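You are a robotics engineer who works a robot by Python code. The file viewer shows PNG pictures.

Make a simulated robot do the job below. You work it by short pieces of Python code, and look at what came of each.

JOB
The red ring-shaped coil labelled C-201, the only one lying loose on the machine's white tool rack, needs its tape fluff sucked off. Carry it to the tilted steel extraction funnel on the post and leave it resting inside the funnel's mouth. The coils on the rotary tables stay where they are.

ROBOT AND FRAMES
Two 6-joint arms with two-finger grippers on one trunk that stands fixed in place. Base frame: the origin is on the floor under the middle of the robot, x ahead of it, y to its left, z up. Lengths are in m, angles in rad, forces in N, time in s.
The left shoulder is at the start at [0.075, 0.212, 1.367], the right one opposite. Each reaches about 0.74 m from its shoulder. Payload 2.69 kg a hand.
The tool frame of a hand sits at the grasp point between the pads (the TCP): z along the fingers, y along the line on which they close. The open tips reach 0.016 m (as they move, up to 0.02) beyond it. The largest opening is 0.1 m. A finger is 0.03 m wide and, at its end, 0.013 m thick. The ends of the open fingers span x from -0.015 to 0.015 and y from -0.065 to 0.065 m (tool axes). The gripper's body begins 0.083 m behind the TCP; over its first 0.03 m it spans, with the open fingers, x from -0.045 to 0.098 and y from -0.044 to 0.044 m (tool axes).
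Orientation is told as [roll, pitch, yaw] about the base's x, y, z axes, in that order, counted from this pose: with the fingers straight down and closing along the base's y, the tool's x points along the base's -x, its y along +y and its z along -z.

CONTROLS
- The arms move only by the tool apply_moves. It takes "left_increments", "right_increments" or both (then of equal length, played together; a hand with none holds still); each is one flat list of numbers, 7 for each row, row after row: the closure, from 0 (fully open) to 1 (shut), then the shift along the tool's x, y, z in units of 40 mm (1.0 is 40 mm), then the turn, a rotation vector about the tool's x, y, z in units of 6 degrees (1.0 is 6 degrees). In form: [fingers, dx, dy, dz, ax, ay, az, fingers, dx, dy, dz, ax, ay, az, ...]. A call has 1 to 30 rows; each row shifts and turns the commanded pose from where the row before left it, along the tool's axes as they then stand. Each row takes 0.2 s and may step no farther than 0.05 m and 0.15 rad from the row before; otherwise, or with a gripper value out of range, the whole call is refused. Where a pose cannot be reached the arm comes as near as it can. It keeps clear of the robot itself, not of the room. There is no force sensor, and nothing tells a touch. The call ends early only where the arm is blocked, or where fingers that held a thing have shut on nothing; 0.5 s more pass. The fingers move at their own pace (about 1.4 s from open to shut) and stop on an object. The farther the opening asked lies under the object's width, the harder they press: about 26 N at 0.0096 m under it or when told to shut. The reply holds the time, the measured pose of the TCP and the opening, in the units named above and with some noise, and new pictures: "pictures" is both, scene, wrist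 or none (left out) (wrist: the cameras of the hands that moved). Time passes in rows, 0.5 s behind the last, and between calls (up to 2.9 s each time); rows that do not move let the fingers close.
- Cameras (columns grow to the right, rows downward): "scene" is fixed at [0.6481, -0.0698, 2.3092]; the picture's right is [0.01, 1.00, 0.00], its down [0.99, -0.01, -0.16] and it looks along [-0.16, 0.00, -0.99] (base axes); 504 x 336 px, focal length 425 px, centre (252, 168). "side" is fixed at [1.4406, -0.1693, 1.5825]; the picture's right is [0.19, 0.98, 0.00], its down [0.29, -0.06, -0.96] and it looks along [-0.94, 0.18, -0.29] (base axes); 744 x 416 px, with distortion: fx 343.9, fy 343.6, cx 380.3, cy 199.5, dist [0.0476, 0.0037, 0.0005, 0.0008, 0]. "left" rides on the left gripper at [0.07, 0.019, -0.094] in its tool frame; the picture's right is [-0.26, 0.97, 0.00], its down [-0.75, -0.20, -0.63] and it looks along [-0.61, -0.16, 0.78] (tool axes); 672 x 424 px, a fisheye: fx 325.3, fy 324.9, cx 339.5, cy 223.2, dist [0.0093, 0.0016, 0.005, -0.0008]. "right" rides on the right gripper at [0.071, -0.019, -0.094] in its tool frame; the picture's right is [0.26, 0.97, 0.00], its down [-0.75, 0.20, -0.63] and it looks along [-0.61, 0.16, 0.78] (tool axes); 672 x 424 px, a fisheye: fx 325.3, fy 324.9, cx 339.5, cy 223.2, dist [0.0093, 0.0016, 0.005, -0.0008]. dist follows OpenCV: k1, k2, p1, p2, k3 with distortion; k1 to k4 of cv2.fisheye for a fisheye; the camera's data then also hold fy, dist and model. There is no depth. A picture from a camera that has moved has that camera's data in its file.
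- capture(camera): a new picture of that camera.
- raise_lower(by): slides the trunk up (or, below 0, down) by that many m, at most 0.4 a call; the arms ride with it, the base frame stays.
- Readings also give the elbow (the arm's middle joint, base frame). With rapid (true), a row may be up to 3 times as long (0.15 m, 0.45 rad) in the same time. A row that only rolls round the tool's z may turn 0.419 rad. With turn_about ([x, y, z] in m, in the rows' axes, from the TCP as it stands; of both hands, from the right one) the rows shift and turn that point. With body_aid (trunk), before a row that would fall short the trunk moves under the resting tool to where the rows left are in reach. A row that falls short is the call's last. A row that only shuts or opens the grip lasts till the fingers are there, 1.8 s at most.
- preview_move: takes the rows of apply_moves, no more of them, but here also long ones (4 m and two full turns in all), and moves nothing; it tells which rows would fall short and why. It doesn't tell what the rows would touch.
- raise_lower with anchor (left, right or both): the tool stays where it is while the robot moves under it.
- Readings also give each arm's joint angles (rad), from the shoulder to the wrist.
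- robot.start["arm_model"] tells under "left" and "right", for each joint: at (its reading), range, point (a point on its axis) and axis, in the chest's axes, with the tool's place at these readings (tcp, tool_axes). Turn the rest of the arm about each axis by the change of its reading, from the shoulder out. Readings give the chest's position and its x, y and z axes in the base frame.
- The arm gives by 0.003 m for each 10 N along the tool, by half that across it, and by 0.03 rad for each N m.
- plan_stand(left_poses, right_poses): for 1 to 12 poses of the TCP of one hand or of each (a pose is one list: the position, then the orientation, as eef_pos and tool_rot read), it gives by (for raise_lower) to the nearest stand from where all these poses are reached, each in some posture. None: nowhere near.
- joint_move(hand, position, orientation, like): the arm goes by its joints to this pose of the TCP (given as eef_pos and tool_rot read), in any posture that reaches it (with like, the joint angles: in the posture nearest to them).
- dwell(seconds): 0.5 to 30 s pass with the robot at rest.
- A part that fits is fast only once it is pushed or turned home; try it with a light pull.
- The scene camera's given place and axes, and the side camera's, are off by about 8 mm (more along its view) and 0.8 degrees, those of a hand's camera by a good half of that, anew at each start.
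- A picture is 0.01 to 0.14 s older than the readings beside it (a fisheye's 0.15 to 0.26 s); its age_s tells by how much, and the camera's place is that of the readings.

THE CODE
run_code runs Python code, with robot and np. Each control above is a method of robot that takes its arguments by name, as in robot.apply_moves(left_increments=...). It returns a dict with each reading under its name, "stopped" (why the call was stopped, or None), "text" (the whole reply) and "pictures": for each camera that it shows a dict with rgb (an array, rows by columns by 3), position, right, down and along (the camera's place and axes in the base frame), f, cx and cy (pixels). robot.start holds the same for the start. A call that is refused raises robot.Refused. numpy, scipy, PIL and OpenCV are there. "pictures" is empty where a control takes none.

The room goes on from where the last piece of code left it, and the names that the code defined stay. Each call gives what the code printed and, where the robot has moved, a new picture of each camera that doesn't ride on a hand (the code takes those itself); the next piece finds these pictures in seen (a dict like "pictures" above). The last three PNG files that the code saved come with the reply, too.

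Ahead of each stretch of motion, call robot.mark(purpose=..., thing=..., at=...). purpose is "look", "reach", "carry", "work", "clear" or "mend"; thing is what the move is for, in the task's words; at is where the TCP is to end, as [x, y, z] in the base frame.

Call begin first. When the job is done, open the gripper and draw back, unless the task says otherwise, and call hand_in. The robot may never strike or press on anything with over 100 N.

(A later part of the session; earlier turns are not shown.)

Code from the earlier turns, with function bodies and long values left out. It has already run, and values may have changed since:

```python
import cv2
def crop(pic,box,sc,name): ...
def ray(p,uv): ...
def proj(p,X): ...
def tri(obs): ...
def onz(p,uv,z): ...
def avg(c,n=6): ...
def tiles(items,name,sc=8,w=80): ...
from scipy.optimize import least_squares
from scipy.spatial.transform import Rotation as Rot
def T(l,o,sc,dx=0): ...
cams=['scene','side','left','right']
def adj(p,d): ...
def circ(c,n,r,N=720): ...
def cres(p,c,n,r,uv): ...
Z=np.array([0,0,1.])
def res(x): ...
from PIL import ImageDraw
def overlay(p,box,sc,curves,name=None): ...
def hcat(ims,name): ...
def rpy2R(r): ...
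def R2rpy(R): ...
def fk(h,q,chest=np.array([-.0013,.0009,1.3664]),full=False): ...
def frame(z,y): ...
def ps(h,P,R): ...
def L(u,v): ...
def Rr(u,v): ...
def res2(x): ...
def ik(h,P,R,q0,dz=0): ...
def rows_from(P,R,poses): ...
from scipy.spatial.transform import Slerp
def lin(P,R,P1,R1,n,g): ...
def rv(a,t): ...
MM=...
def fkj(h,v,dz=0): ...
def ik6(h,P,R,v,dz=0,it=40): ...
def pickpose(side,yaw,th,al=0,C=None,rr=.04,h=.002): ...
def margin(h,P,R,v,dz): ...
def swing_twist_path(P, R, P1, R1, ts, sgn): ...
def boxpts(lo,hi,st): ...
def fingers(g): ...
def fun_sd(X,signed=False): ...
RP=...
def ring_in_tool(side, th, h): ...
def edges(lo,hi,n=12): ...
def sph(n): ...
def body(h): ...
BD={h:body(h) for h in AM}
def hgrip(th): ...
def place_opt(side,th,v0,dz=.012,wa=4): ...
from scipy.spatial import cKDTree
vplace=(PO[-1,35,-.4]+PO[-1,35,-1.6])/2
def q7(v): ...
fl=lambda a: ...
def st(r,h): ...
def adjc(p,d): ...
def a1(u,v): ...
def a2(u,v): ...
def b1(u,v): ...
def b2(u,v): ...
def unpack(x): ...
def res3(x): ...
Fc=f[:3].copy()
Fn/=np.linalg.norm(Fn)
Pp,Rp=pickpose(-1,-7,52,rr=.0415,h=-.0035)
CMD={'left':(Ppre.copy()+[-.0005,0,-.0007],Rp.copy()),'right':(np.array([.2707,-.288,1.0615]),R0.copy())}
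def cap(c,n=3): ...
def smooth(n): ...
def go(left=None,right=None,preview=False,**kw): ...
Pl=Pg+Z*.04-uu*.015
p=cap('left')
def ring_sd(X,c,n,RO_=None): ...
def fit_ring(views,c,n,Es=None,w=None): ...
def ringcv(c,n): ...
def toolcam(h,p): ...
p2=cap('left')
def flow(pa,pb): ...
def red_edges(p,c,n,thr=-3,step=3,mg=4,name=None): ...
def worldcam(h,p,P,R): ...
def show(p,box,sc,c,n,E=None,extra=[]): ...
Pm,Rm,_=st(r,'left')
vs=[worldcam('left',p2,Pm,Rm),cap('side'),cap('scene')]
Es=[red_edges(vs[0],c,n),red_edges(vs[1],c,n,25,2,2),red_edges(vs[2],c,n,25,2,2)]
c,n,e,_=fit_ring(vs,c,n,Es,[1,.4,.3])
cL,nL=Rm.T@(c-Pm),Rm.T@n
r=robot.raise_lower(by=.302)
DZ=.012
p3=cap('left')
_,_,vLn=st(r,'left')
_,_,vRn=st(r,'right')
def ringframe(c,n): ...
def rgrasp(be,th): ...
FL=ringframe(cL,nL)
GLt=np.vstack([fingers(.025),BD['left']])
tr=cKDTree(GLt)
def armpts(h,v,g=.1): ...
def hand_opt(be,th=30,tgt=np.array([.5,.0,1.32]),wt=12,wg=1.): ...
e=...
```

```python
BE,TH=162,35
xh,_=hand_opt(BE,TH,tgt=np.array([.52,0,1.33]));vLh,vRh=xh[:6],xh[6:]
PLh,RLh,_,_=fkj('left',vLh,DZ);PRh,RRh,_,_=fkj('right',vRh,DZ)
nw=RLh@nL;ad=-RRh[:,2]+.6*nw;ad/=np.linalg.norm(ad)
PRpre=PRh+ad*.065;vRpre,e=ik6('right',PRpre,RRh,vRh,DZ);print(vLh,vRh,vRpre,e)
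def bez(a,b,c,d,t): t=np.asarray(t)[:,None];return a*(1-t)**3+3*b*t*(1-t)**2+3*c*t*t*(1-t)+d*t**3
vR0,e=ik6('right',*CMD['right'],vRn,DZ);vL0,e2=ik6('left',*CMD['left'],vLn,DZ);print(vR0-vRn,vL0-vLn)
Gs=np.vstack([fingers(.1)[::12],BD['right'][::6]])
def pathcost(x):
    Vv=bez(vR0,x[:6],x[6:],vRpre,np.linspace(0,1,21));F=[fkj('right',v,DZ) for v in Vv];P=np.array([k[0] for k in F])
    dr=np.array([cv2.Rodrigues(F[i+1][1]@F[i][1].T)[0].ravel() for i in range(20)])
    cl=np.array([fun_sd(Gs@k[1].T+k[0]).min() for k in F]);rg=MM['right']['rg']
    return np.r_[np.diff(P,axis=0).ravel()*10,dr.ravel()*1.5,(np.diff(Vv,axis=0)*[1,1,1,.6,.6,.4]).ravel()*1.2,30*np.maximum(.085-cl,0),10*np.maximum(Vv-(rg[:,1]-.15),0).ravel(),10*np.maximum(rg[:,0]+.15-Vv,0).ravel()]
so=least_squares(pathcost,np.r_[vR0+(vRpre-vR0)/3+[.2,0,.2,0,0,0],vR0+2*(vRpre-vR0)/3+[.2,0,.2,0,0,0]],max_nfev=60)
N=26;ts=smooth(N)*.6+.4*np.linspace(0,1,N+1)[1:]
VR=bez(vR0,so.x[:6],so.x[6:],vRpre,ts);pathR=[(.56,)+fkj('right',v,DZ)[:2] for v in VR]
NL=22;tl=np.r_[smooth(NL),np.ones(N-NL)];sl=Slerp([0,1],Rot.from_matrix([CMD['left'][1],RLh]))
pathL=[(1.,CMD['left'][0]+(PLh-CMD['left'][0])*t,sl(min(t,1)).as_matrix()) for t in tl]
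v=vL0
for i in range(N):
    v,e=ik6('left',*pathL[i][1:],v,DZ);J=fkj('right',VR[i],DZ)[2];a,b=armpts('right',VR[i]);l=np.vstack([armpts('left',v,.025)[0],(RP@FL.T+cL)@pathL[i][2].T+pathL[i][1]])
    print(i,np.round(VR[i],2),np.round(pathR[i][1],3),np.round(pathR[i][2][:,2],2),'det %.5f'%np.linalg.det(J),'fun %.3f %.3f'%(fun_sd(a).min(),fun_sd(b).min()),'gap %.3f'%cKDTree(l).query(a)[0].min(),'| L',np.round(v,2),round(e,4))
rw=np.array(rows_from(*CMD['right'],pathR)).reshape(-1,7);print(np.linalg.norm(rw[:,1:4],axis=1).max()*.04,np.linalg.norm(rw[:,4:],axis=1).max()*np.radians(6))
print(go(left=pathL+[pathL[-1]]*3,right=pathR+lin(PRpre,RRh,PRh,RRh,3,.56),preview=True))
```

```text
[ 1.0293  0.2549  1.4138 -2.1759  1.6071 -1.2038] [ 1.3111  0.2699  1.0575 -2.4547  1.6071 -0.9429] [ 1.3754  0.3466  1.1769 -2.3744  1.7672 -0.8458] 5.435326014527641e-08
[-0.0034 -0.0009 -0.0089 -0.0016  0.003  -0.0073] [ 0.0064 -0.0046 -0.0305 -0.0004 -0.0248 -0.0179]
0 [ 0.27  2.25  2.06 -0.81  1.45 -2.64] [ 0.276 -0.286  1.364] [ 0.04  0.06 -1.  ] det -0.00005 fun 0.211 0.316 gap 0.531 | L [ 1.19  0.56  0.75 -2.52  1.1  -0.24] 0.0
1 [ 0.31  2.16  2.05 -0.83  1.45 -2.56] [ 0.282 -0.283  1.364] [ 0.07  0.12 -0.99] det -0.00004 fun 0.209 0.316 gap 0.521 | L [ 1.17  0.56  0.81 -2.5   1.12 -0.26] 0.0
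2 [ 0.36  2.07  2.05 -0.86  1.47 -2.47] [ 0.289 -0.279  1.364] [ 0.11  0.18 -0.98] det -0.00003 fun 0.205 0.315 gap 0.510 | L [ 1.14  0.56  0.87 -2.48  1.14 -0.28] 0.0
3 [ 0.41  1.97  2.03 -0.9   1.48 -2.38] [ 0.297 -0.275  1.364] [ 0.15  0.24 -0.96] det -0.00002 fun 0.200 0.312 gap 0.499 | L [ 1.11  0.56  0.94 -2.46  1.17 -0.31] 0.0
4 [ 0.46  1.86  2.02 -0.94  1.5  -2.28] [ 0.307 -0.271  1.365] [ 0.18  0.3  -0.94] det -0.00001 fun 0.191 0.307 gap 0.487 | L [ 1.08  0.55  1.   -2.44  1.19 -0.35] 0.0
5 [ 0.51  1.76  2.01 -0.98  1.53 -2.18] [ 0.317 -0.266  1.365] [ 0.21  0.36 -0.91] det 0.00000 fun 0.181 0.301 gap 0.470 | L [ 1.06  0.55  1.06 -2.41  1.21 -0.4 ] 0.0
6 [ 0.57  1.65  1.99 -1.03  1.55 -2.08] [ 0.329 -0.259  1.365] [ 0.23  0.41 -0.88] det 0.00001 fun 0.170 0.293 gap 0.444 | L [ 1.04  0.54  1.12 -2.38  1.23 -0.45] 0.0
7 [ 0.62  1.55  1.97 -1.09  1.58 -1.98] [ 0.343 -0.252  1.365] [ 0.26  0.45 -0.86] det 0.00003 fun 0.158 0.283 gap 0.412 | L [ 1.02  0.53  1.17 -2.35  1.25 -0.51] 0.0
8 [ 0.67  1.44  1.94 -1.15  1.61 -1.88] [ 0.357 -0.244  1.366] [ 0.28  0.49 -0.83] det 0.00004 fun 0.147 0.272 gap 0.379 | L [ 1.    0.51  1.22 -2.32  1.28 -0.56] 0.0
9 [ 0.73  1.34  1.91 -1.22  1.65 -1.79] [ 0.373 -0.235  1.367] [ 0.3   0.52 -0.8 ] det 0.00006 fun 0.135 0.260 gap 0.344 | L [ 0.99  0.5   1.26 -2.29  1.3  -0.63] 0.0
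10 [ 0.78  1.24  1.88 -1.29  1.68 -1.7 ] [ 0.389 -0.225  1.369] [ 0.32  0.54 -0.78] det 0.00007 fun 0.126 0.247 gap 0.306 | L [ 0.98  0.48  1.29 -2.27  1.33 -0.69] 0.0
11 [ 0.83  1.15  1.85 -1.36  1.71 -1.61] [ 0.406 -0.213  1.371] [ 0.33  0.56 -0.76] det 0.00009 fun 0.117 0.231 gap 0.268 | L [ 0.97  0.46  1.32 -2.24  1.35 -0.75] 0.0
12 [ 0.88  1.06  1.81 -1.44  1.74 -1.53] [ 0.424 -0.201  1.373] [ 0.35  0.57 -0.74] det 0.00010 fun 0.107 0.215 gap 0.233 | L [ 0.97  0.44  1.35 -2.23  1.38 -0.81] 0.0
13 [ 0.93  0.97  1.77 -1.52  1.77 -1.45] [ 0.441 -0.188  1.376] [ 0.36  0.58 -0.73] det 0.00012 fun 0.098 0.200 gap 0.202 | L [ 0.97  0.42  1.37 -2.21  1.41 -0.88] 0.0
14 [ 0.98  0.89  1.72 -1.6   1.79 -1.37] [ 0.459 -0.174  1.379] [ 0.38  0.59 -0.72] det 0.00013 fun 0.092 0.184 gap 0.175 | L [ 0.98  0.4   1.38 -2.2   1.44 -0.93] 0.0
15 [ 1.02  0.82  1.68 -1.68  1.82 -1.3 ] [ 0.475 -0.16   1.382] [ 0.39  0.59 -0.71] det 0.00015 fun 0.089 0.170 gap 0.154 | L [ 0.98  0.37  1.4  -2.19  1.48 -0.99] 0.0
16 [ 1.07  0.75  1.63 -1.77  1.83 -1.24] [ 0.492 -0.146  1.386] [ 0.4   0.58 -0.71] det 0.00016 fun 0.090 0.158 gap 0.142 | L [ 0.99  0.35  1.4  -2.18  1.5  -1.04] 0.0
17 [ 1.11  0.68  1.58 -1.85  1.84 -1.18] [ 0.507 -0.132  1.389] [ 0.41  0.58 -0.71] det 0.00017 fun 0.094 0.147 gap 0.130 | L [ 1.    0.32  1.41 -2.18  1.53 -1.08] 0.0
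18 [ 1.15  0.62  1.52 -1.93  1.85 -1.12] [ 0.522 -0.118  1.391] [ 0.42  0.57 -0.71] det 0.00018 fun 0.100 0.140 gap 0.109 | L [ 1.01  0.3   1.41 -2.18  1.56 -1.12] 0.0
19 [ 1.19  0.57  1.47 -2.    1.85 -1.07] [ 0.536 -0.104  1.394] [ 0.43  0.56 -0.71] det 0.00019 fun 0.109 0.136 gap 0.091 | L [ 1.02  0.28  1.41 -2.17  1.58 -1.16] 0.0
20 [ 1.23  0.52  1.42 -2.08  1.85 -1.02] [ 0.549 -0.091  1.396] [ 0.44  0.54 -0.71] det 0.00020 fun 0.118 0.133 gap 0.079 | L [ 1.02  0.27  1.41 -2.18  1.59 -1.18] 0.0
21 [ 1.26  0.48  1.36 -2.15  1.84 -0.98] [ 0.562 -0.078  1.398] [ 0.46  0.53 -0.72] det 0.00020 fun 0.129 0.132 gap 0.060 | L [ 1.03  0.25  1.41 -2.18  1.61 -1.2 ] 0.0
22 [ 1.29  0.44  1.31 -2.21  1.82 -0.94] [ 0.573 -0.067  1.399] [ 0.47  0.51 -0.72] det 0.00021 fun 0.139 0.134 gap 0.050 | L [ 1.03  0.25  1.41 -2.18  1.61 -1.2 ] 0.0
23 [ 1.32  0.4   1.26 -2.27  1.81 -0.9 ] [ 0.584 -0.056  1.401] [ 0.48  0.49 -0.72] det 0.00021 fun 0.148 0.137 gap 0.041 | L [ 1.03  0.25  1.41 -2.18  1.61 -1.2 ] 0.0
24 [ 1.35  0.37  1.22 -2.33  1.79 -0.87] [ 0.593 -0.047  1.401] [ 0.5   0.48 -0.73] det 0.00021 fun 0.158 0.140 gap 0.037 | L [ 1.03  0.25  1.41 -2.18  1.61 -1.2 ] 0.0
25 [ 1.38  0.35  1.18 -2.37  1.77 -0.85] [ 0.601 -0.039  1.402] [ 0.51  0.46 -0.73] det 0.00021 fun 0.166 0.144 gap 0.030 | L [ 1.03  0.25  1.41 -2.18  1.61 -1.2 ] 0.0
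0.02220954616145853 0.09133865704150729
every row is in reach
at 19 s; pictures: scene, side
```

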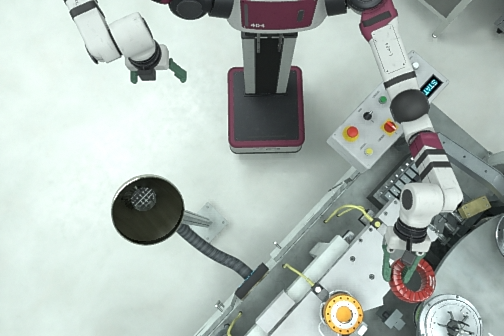

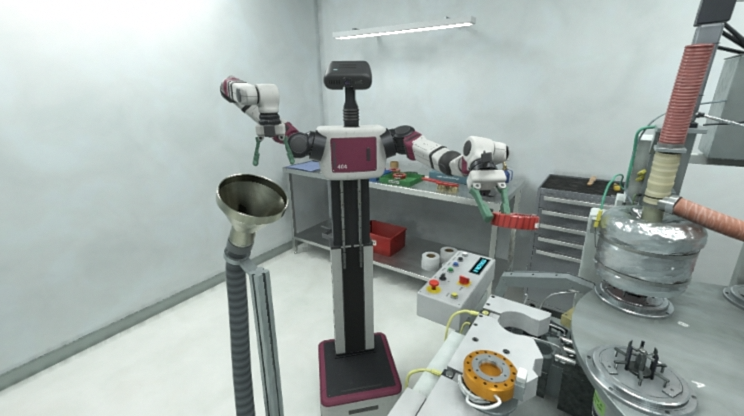

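```python
robot.mark(purpose='carry',thing='red coil C-201, to the right hand',at=fl(PLh))
r=go(left=pathL,right=pathR);print(r['text']);r4=r
P4={c:cap(c) for c in cams}
Pm,Rm,_=st(r,'left');c,n=Pm+Rm@cL,Rm@nL
hcat([show(P4['left'],(0,0,672,424),1,c,n).resize((1008,636)),show(P4['right'],(0,0,672,424),1,c,n).resize((1008,636))],'a.png')
hcat([show(P4['side'],(290,110,470,260),5,c,n),show(P4['scene'],(190,110,370,260),5,c,n)],'b.png')
```

```text
left pos [0.5586 0.004  1.316 ] err [0.0002 0.0009 0.001 ] rot err [0.0025 0.0015 0.0045] grip 0.0252 q [ 1.026  0.26   1.436 -2.176  1.62  -1.185]
right pos [ 0.6031 -0.0383  1.4022] err [ 0.0018  0.0007 -0.    ] rot err [-0.0002  0.0008 -0.0009] grip 0.0436 q [ 1.377  0.342  1.187 -2.379  1.773 -0.836]
stopped: None chest [0.0019, 0.0013, 1.3797] t 25.2
time_s: 25.2
left_eef_pos: [0.5586, 0.004, 1.316]
left_tool_rot: [-0.716, 0.63, 1.098]
left_grip_width: 0.0252
left_joint angles: [1.026, 0.26, 0.0, 1.436, -2.176, 1.62, -1.185]
left_elbow: [0.3446, 0.2365, 1.2667]
right_eef_pos: [0.6031, -0.0383, 1.4022]
right_tool_rot: [0.51, 0.582, -1.615]
right_grip_width: 0.0436
right_joint angles: [1.377, 0.342, 0.0, 1.187, -2.379, 1.773, -0.836]
right_elbow: [0.3751, -0.2255, 1.3665]
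left joints allow a turn about the tool's z of: [1.745, -4.189]
right joints allow a turn about the tool's z of: [3.84, -2.094]
trunk travel left (down, up): [-0.936, 0.004]
chest position: [0.0019, 0.0013, 1.3797]
chest axes: [[1.0, 0.0, -0.0014], [0.0, 1.0, -0.0001], [0.0014, 0.0001, 1.0]]
at 25 s; pictures: scene, side, b.png
```

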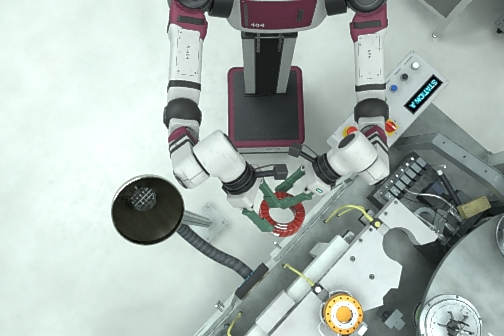

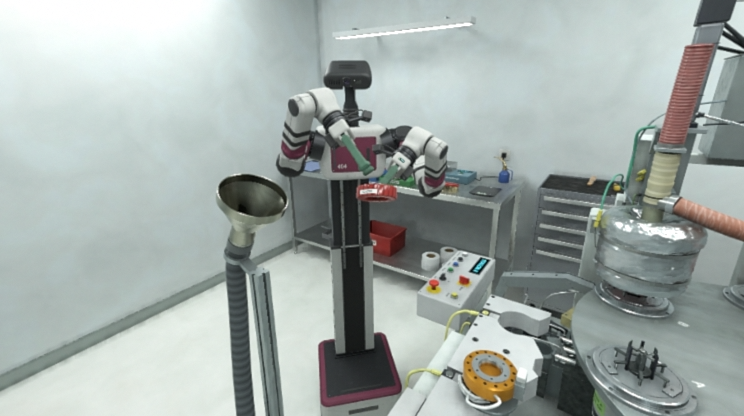

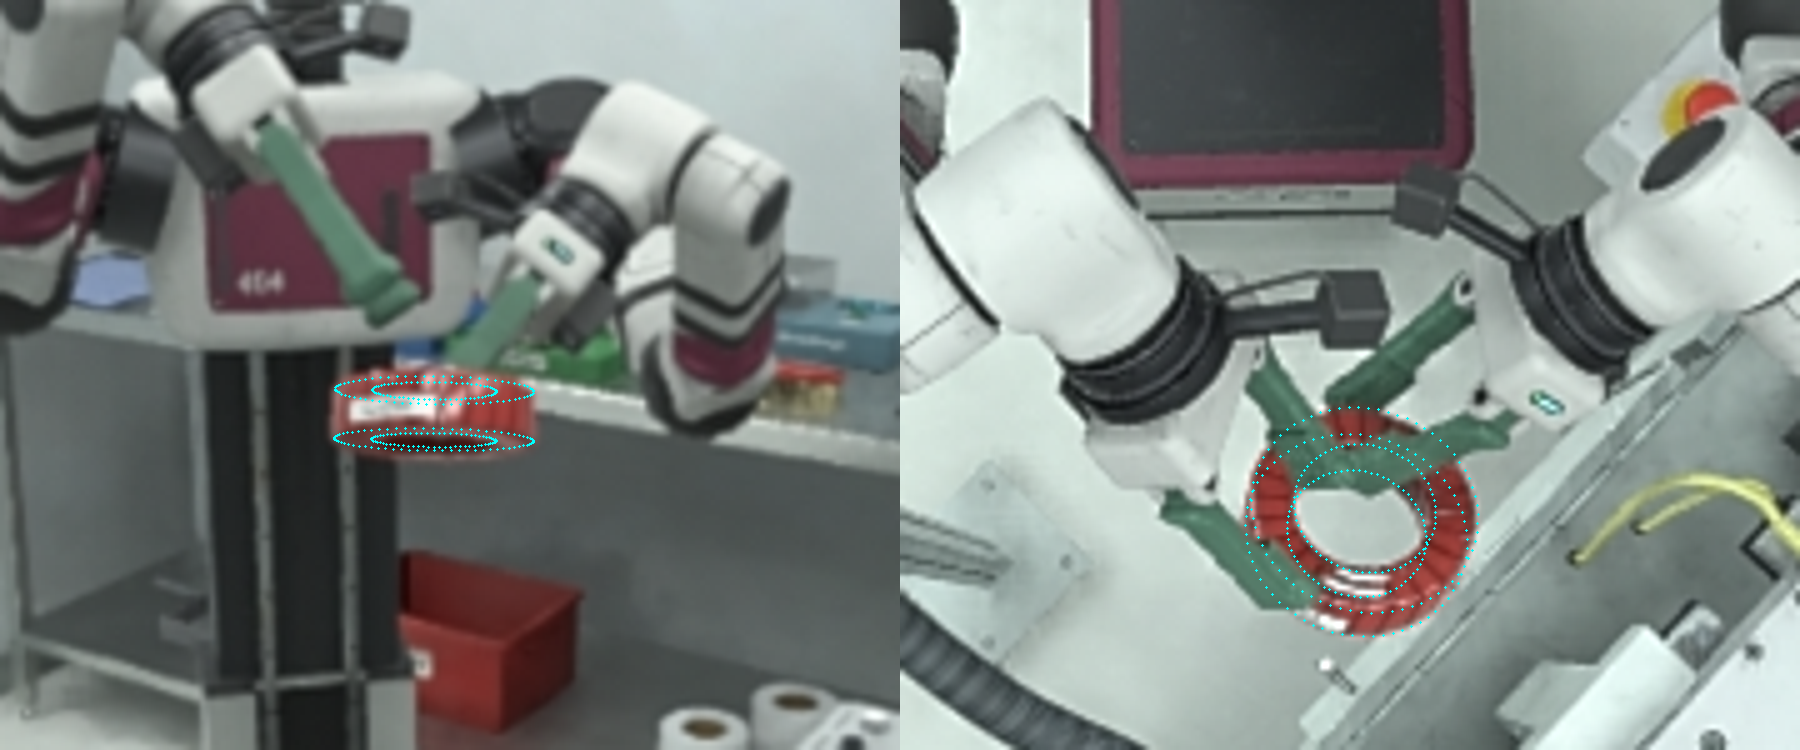

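```python
Pq,Rq,_=st(r4,'right')
vs=[worldcam('left',P4['left'],Pm,Rm),worldcam('right',P4['right'],Pq,Rq),P4['side'],P4['scene']]
Es=[red_edges(vs[0],c,n,0),red_edges(vs[1],c,n,8),red_edges(vs[2],c,n,25,2,1),red_edges(vs[3],c,n,25,2,2)]
c2,n2,e,_=fit_ring(vs,c,n,Es,[1,1,.3,.4]);print(c,n,'\n',c2,n2,e)
print('right only',fit_ring(vs[1:2],c,n,Es[1:2])[:3]);print('left only',fit_ring(vs[:1],c,n,Es[:1])[:3])
hcat([show(vs[0],(50,0,550,424),2,c2,n2,Es[0]),show(vs[1],(50,0,550,424),2,c2,n2,Es[1])],'a.png')
overlay(avg('side',8),(350,175,405,210),20,[],'b.png')
overlay(P4['right'],(0,0,672,424),2,[circ(Fc,Fn,.081,60)],'c.png')
```

```text
[ 0.6022 -0.0049  1.3242] [-0.3955  0.0994  0.9131] 
 [ 0.6023 -0.0053  1.3238] [-0.4279  0.1246  0.8952] 0.7094248001714453
right only (array([ 0.601 , -0.006 ,  1.3258]), array([-0.4794,  0.1447,  0.8656]), np.float64(0.3105007307875466))
left only (array([ 0.6022, -0.0049,  1.3245]), array([-0.4234,  0.1052,  0.8998]), np.float64(0.45762541586262007))
at 25 s; pictures: a.png, b.png, c.png
```

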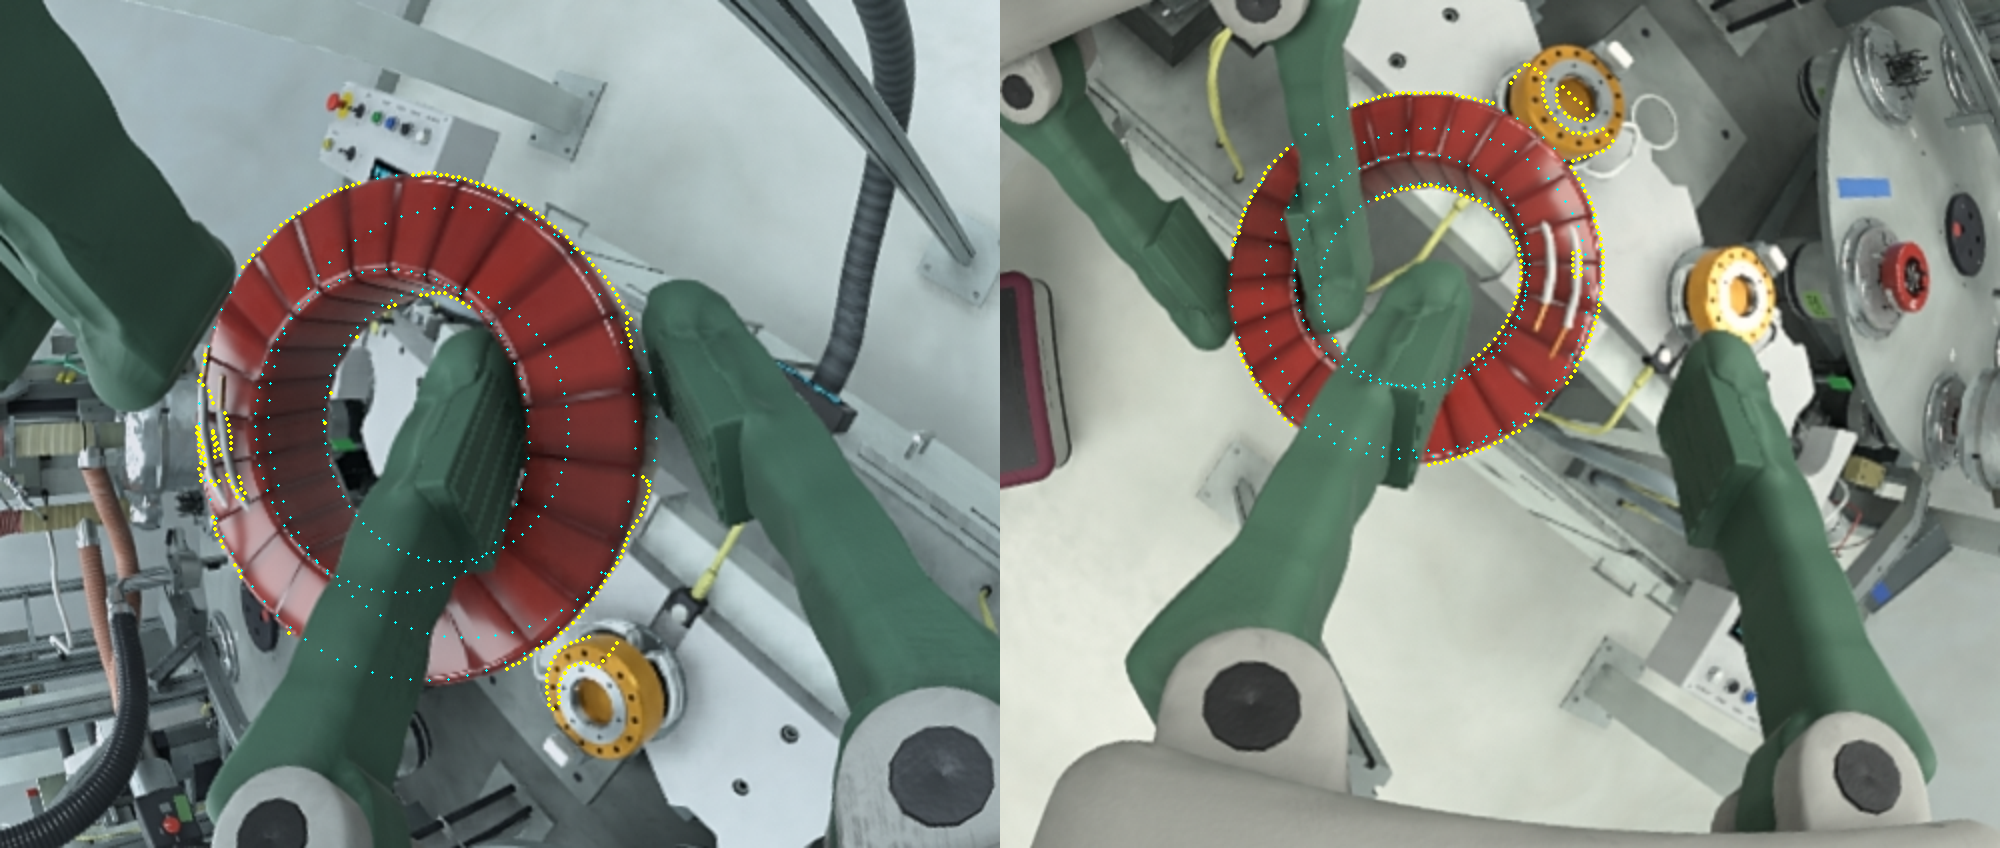

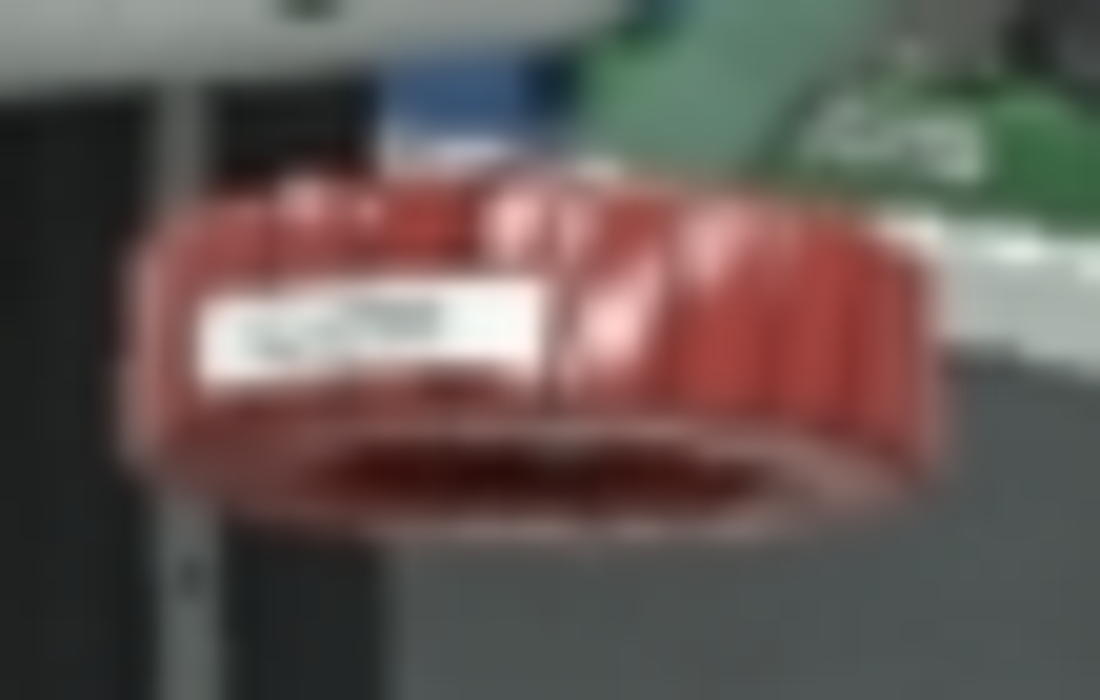

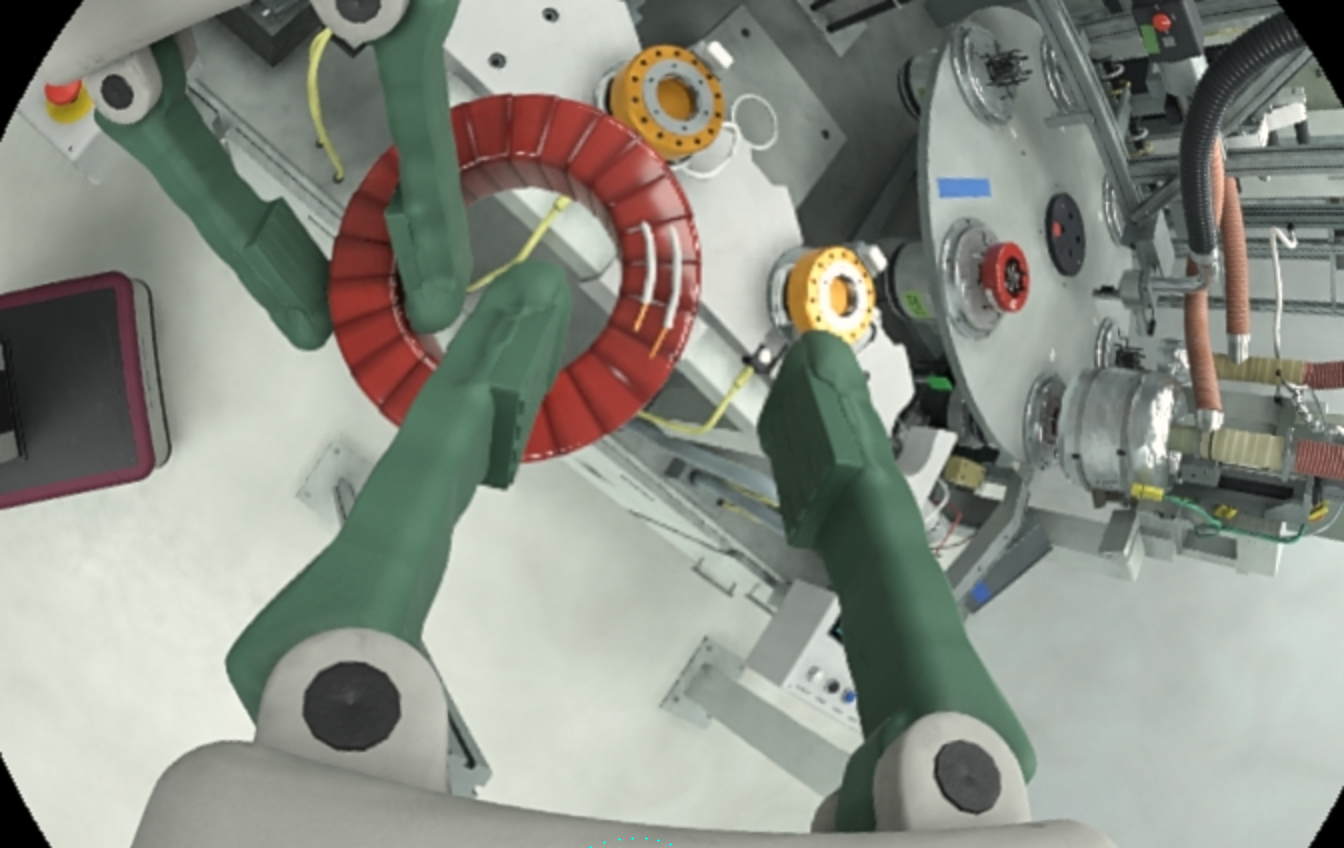

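```python
cw=np.array([.602,-.0055,1.3245]);nw=np.array([-.44,.125,.889]);nw/=np.linalg.norm(nw)
cL,nL=Rm.T@(cw-Pm),Rm.T@nw;FL=ringframe(cL,nL)
def rgrasp(be,th):
    Pr,Rr2=pickpose(-1,be,th,C=np.zeros(3),rr=.0422,h=-.0025);hd=np.array([np.cos(np.radians(be)),np.sin(np.radians(be)),0])
    return Pr+hd*.003-Rr2[:,2]*.013,Rr2
Pr,Rr2=rgrasp(BE,33);PRg=cw+Rm@FL@Pr;RRg=Rm@FL@Rr2;print(PRg,PRh,np.degrees(Rot.from_matrix(RRg@RRh.T).magnitude()))
off=np.array([.0013,.0005,0])
sl=Slerp([0,1],Rot.from_matrix([CMD['right'][1],RRg]))
poses=[(.56,CMD['right'][0]+(PRg-off-CMD['right'][0])*t,sl(min(1,t)).as_matrix()) for t in smooth(7)]
GLw=np.vstack([fingers(.025),BD['left']])@Rm.T+Pm;tr=cKDTree(GLw);ok=True
for g,P,R in poses:
    G=np.vstack([fingers(.044),BD['right']])@R.T+P+off;a,b=ring_sd(G,cw,nw).min(),tr.query(G)[0].min();print(round(a,4),round(b,4));ok&=(a>.002)&(b>.012)
print('closed',ring_sd(fingers(.026)@RRg.T+PRg,cw,nw).reshape(2,-1).min(1))
txt=go(right=poses,preview=True);print(txt)
if ok and 'short' not in txt:
    robot.mark(purpose='reach',thing='red coil C-201, held by the left hand',at=fl(PRg))
    r=go(right=poses+[(1.,)+poses[-1][1:]]);print(r['left_grip_width'],r['left_eef_pos']);r5=r
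    P5={c:cap(c) for c in cams}
    hcat([show(P5['left'],(50,0,550,424),2,cw,nw),show(P5['right'],(50,0,550,424),2,cw,nw)],'a.png')
    hcat([overlay(P5['side'],(290,110,470,260),5,[]),overlay(P5['scene'],(190,110,370,260),5,[])],'b.png')
```

```text
[ 0.6321 -0.0214  1.3511] [ 0.6331 -0.0221  1.348 ] 3.905106631042009
0.0251 0.035
0.0173 0.0301
0.0093 0.0269
0.0051 0.0258
0.0048 0.0245
0.0046 0.0227
0.0047 0.0202
closed [-0.0001 -0.0017]
every row is in reach
right pos [ 0.6299 -0.0209  1.35  ] err [-0.0009  0.001  -0.0011] rot err [ 0.001  -0.0019  0.003 ] grip 0.0236 q [ 1.297  0.246  1.155 -2.536  1.649 -0.909]
stopped: None chest [0.0017, 0.0011, 1.3797] t 27.9
0.0252 [0.5574, 0.0033, 1.3168]
at 28 s; pictures: scene, side, a.png, b.png
```

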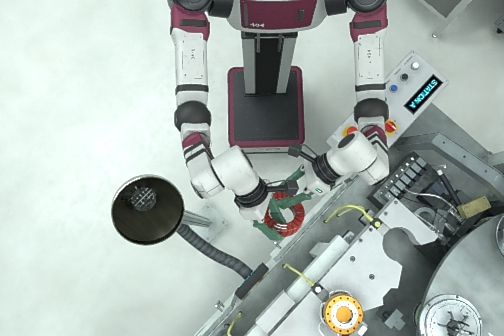

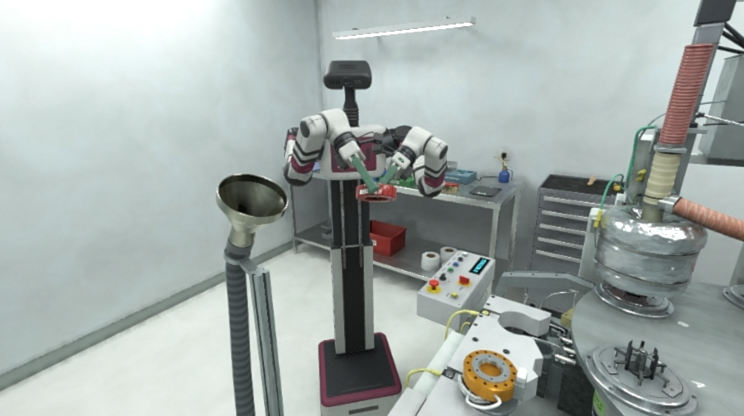

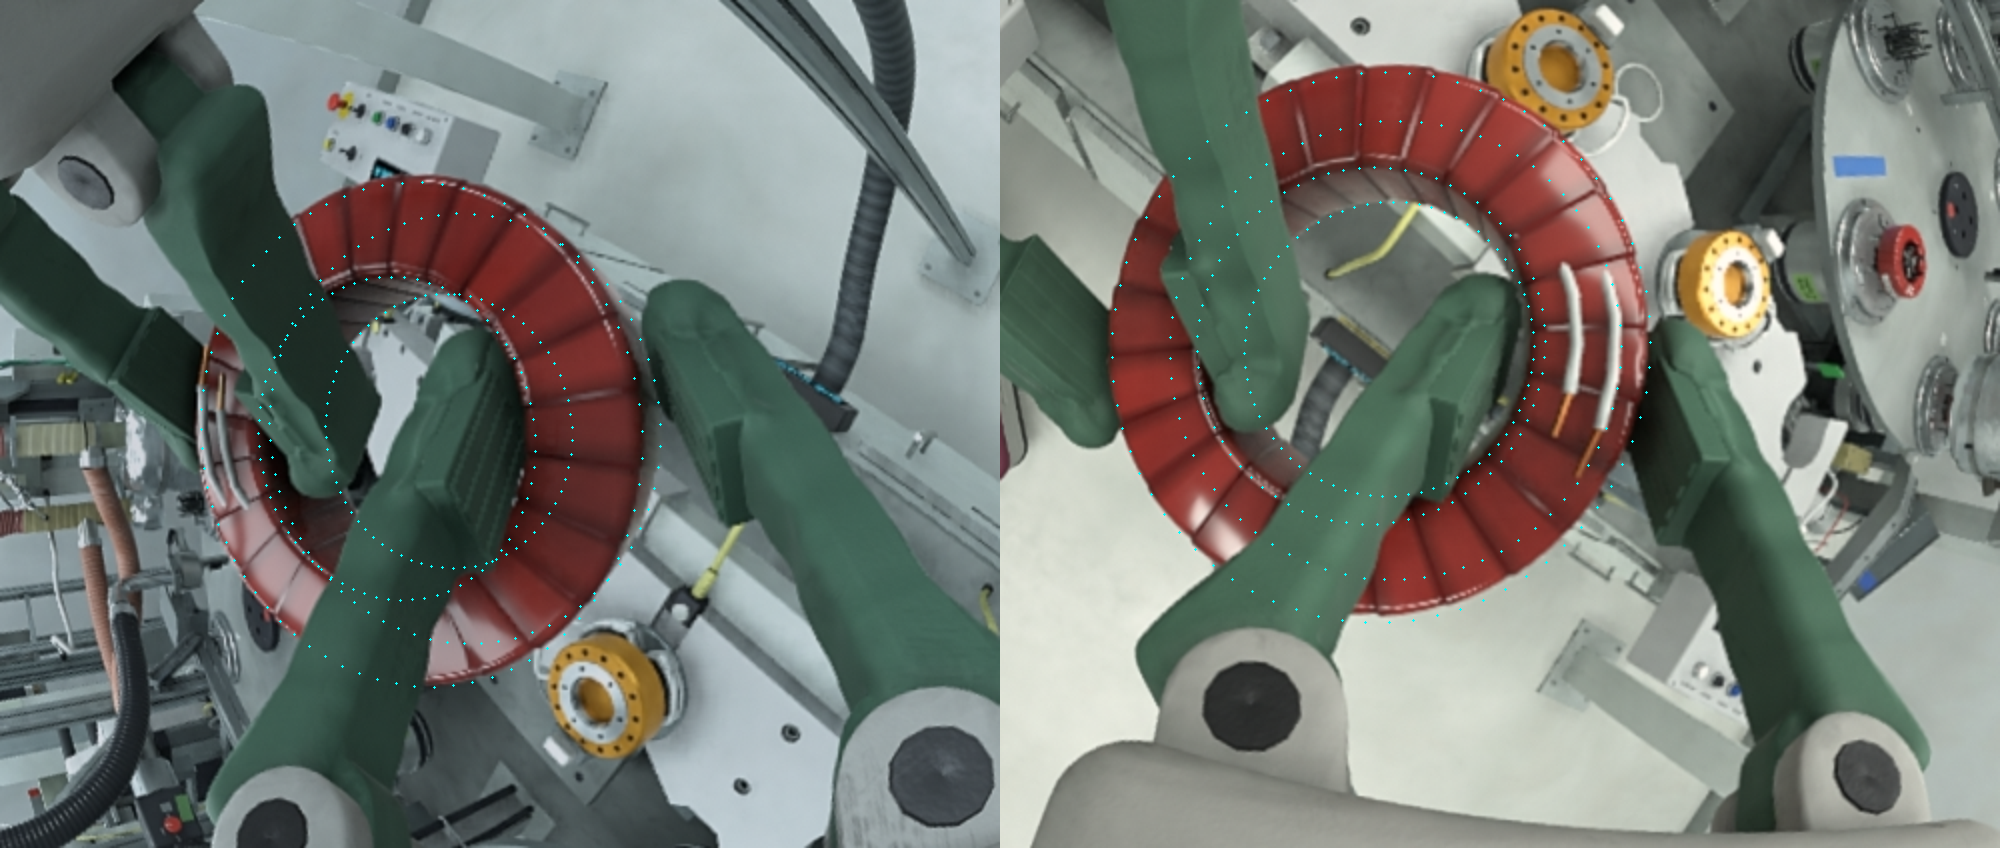

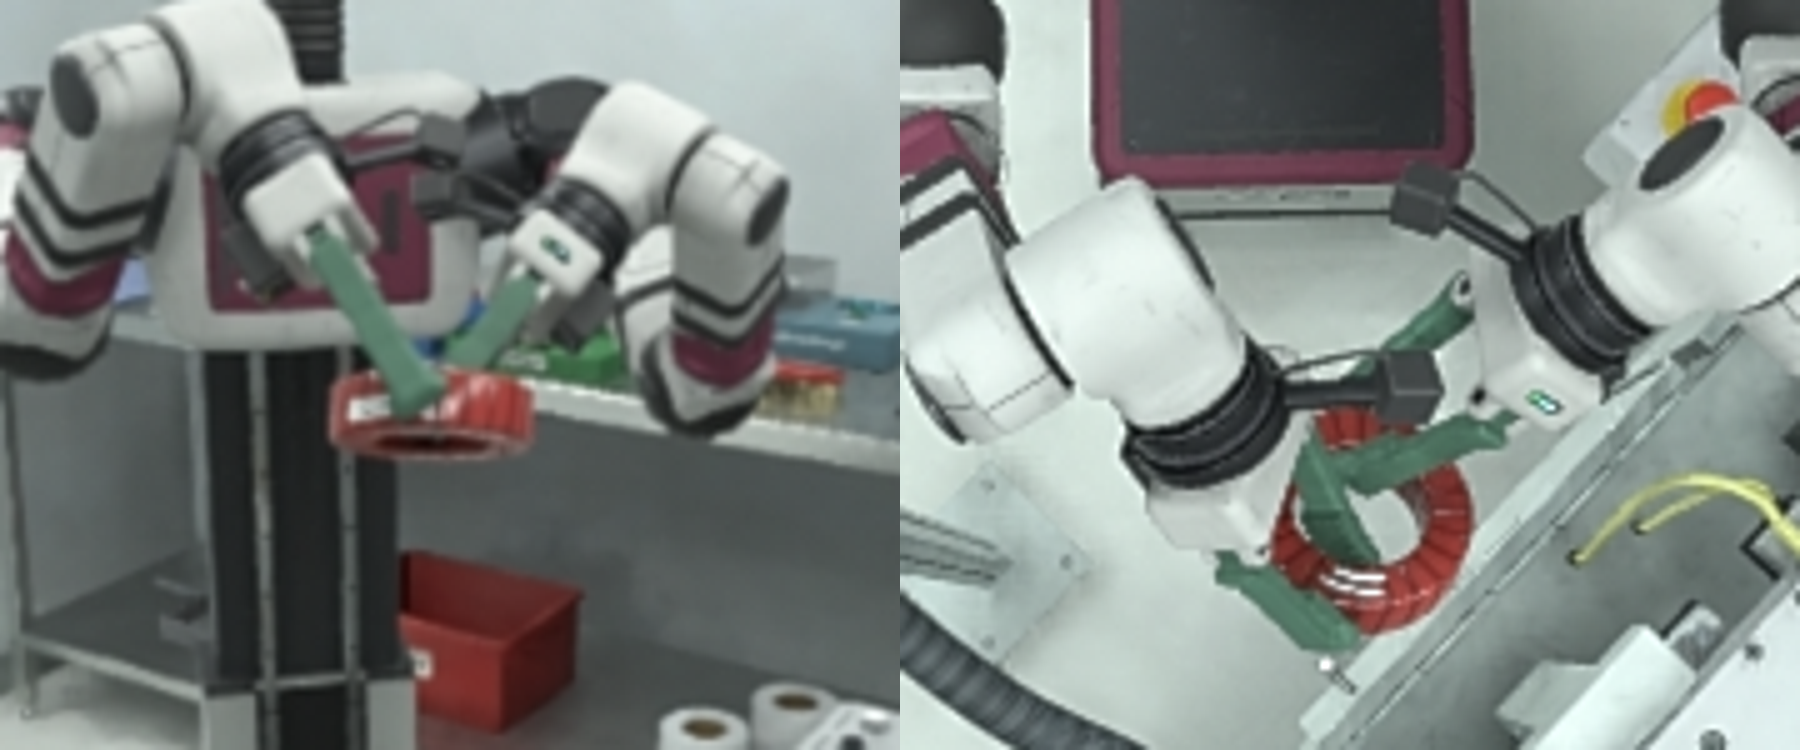

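```python
Pq,Rq,vRn=st(r5,'right');tr=cKDTree(np.vstack([fingers(.024),BD['right']])@Rq.T+Pq)
P0l,R0l=CMD['left'];d=-R0l[:,2]+.35*nw;d/=np.linalg.norm(d)
Pend=P0l+np.array([-.04,.16,.05])
B=bez(P0l,P0l+d*.06,Pend-np.array([-.01,.05,0]),Pend,smooth(9))
poses=[(.56,P0l,R0l)]+[(.56 if i<4 else 0.,P,R0l) for i,P in enumerate(B)];v=st(r5,'left')[2];ok=True
for g,P,R in poses:
    G=np.vstack([fingers(.1*(1-g)),BD['left']])@R.T+P;v,e=ik6('left',P,R,v,DZ);a,b=ring_sd(G,cw,nw).min(),tr.query(G)[0].min();print(round(a,4),round(b,4),np.round(v,2),round(e,4));ok&=(a>.001)&(b>.009)
txt=go(left=poses,preview=True);print(txt)
if ok and 'short' not in txt:
    robot.mark(purpose='clear',thing='red coil C-201, now held by the right hand',at=fl(Pend))
    r=go(left=poses);print(r['right_grip_width']);r6=r
    P6={c:cap(c) for c in cams};Pq,Rq,vRn=st(r6,'right')
    vs=[P6['left'],worldcam('right',P6['right'],Pq,Rq),P6['side'],P6['scene']]
    Es=[red_edges(vs[0],cw,nw,8),red_edges(vs[1],cw,nw,8),red_edges(vs[2],cw,nw,25,2,1),red_edges(vs[3],cw,nw,25,2,2)]
    c2,n2,e,_=fit_ring(vs,cw,nw,Es,[.5,1,.3,.4]);cR,nR=Rq.T@(c2-Pq),Rq.T@n2;print(c2,n2,e,'tool',cR,nR)
    hcat([show(vs[0],(50,0,550,424),2,c2,n2,Es[0]),show(vs[1],(50,0,550,424),2,c2,n2,Es[1])],'a.png')
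    hcat([show(P6['side'],(290,110,470,260),5,c2,n2),show(P6['scene'],(190,110,370,260),5,c2,n2)],'b.png')
```

```text
0.0037 0.0176 [ 1.03  0.25  1.41 -2.18  1.61 -1.2 ] 0.0
0.004 0.0176 [ 1.03  0.28  1.44 -2.15  1.63 -1.18] 0.0
0.0037 0.0208 [ 1.04  0.32  1.46 -2.11  1.65 -1.16] 0.0
0.0159 0.0364 [ 1.04  0.39  1.49 -2.04  1.67 -1.13] 0.0
0.0314 0.0545 [ 1.04  0.46  1.51 -1.96  1.68 -1.12] 0.0
0.0581 0.0623 [ 1.02  0.55  1.52 -1.88  1.68 -1.13] 0.0
0.0791 0.0741 [ 1.    0.63  1.51 -1.8   1.67 -1.15] 0.0
0.0966 0.0895 [ 0.98  0.69  1.5  -1.74  1.66 -1.18] 0.0
0.1101 0.1028 [ 0.96  0.74  1.5  -1.69  1.65 -1.2 ] 0.0
0.1182 0.111 [ 0.95  0.77  1.49 -1.66  1.65 -1.22] 0.0
every row is in reach
left pos [0.5177 0.164  1.3655] err [-0.0007  0.0009  0.0005] rot err [0.0013 0.0012 0.0001] grip 0.1 q [ 0.949  0.782  1.503 -1.651  1.649 -1.211]
stopped: None chest [0.0018, 0.0015, 1.3797] t 31.1
0.0236
[ 0.604  -0.0047  1.3224] [-0.4789  0.0436  0.8768] 0.6052339741151896 tool [-0.0012 -0.0403  0.011 ] [ 0.4668 -0.0054 -0.8844]
at 31 s; pictures: scene, side, a.png, b.png
```

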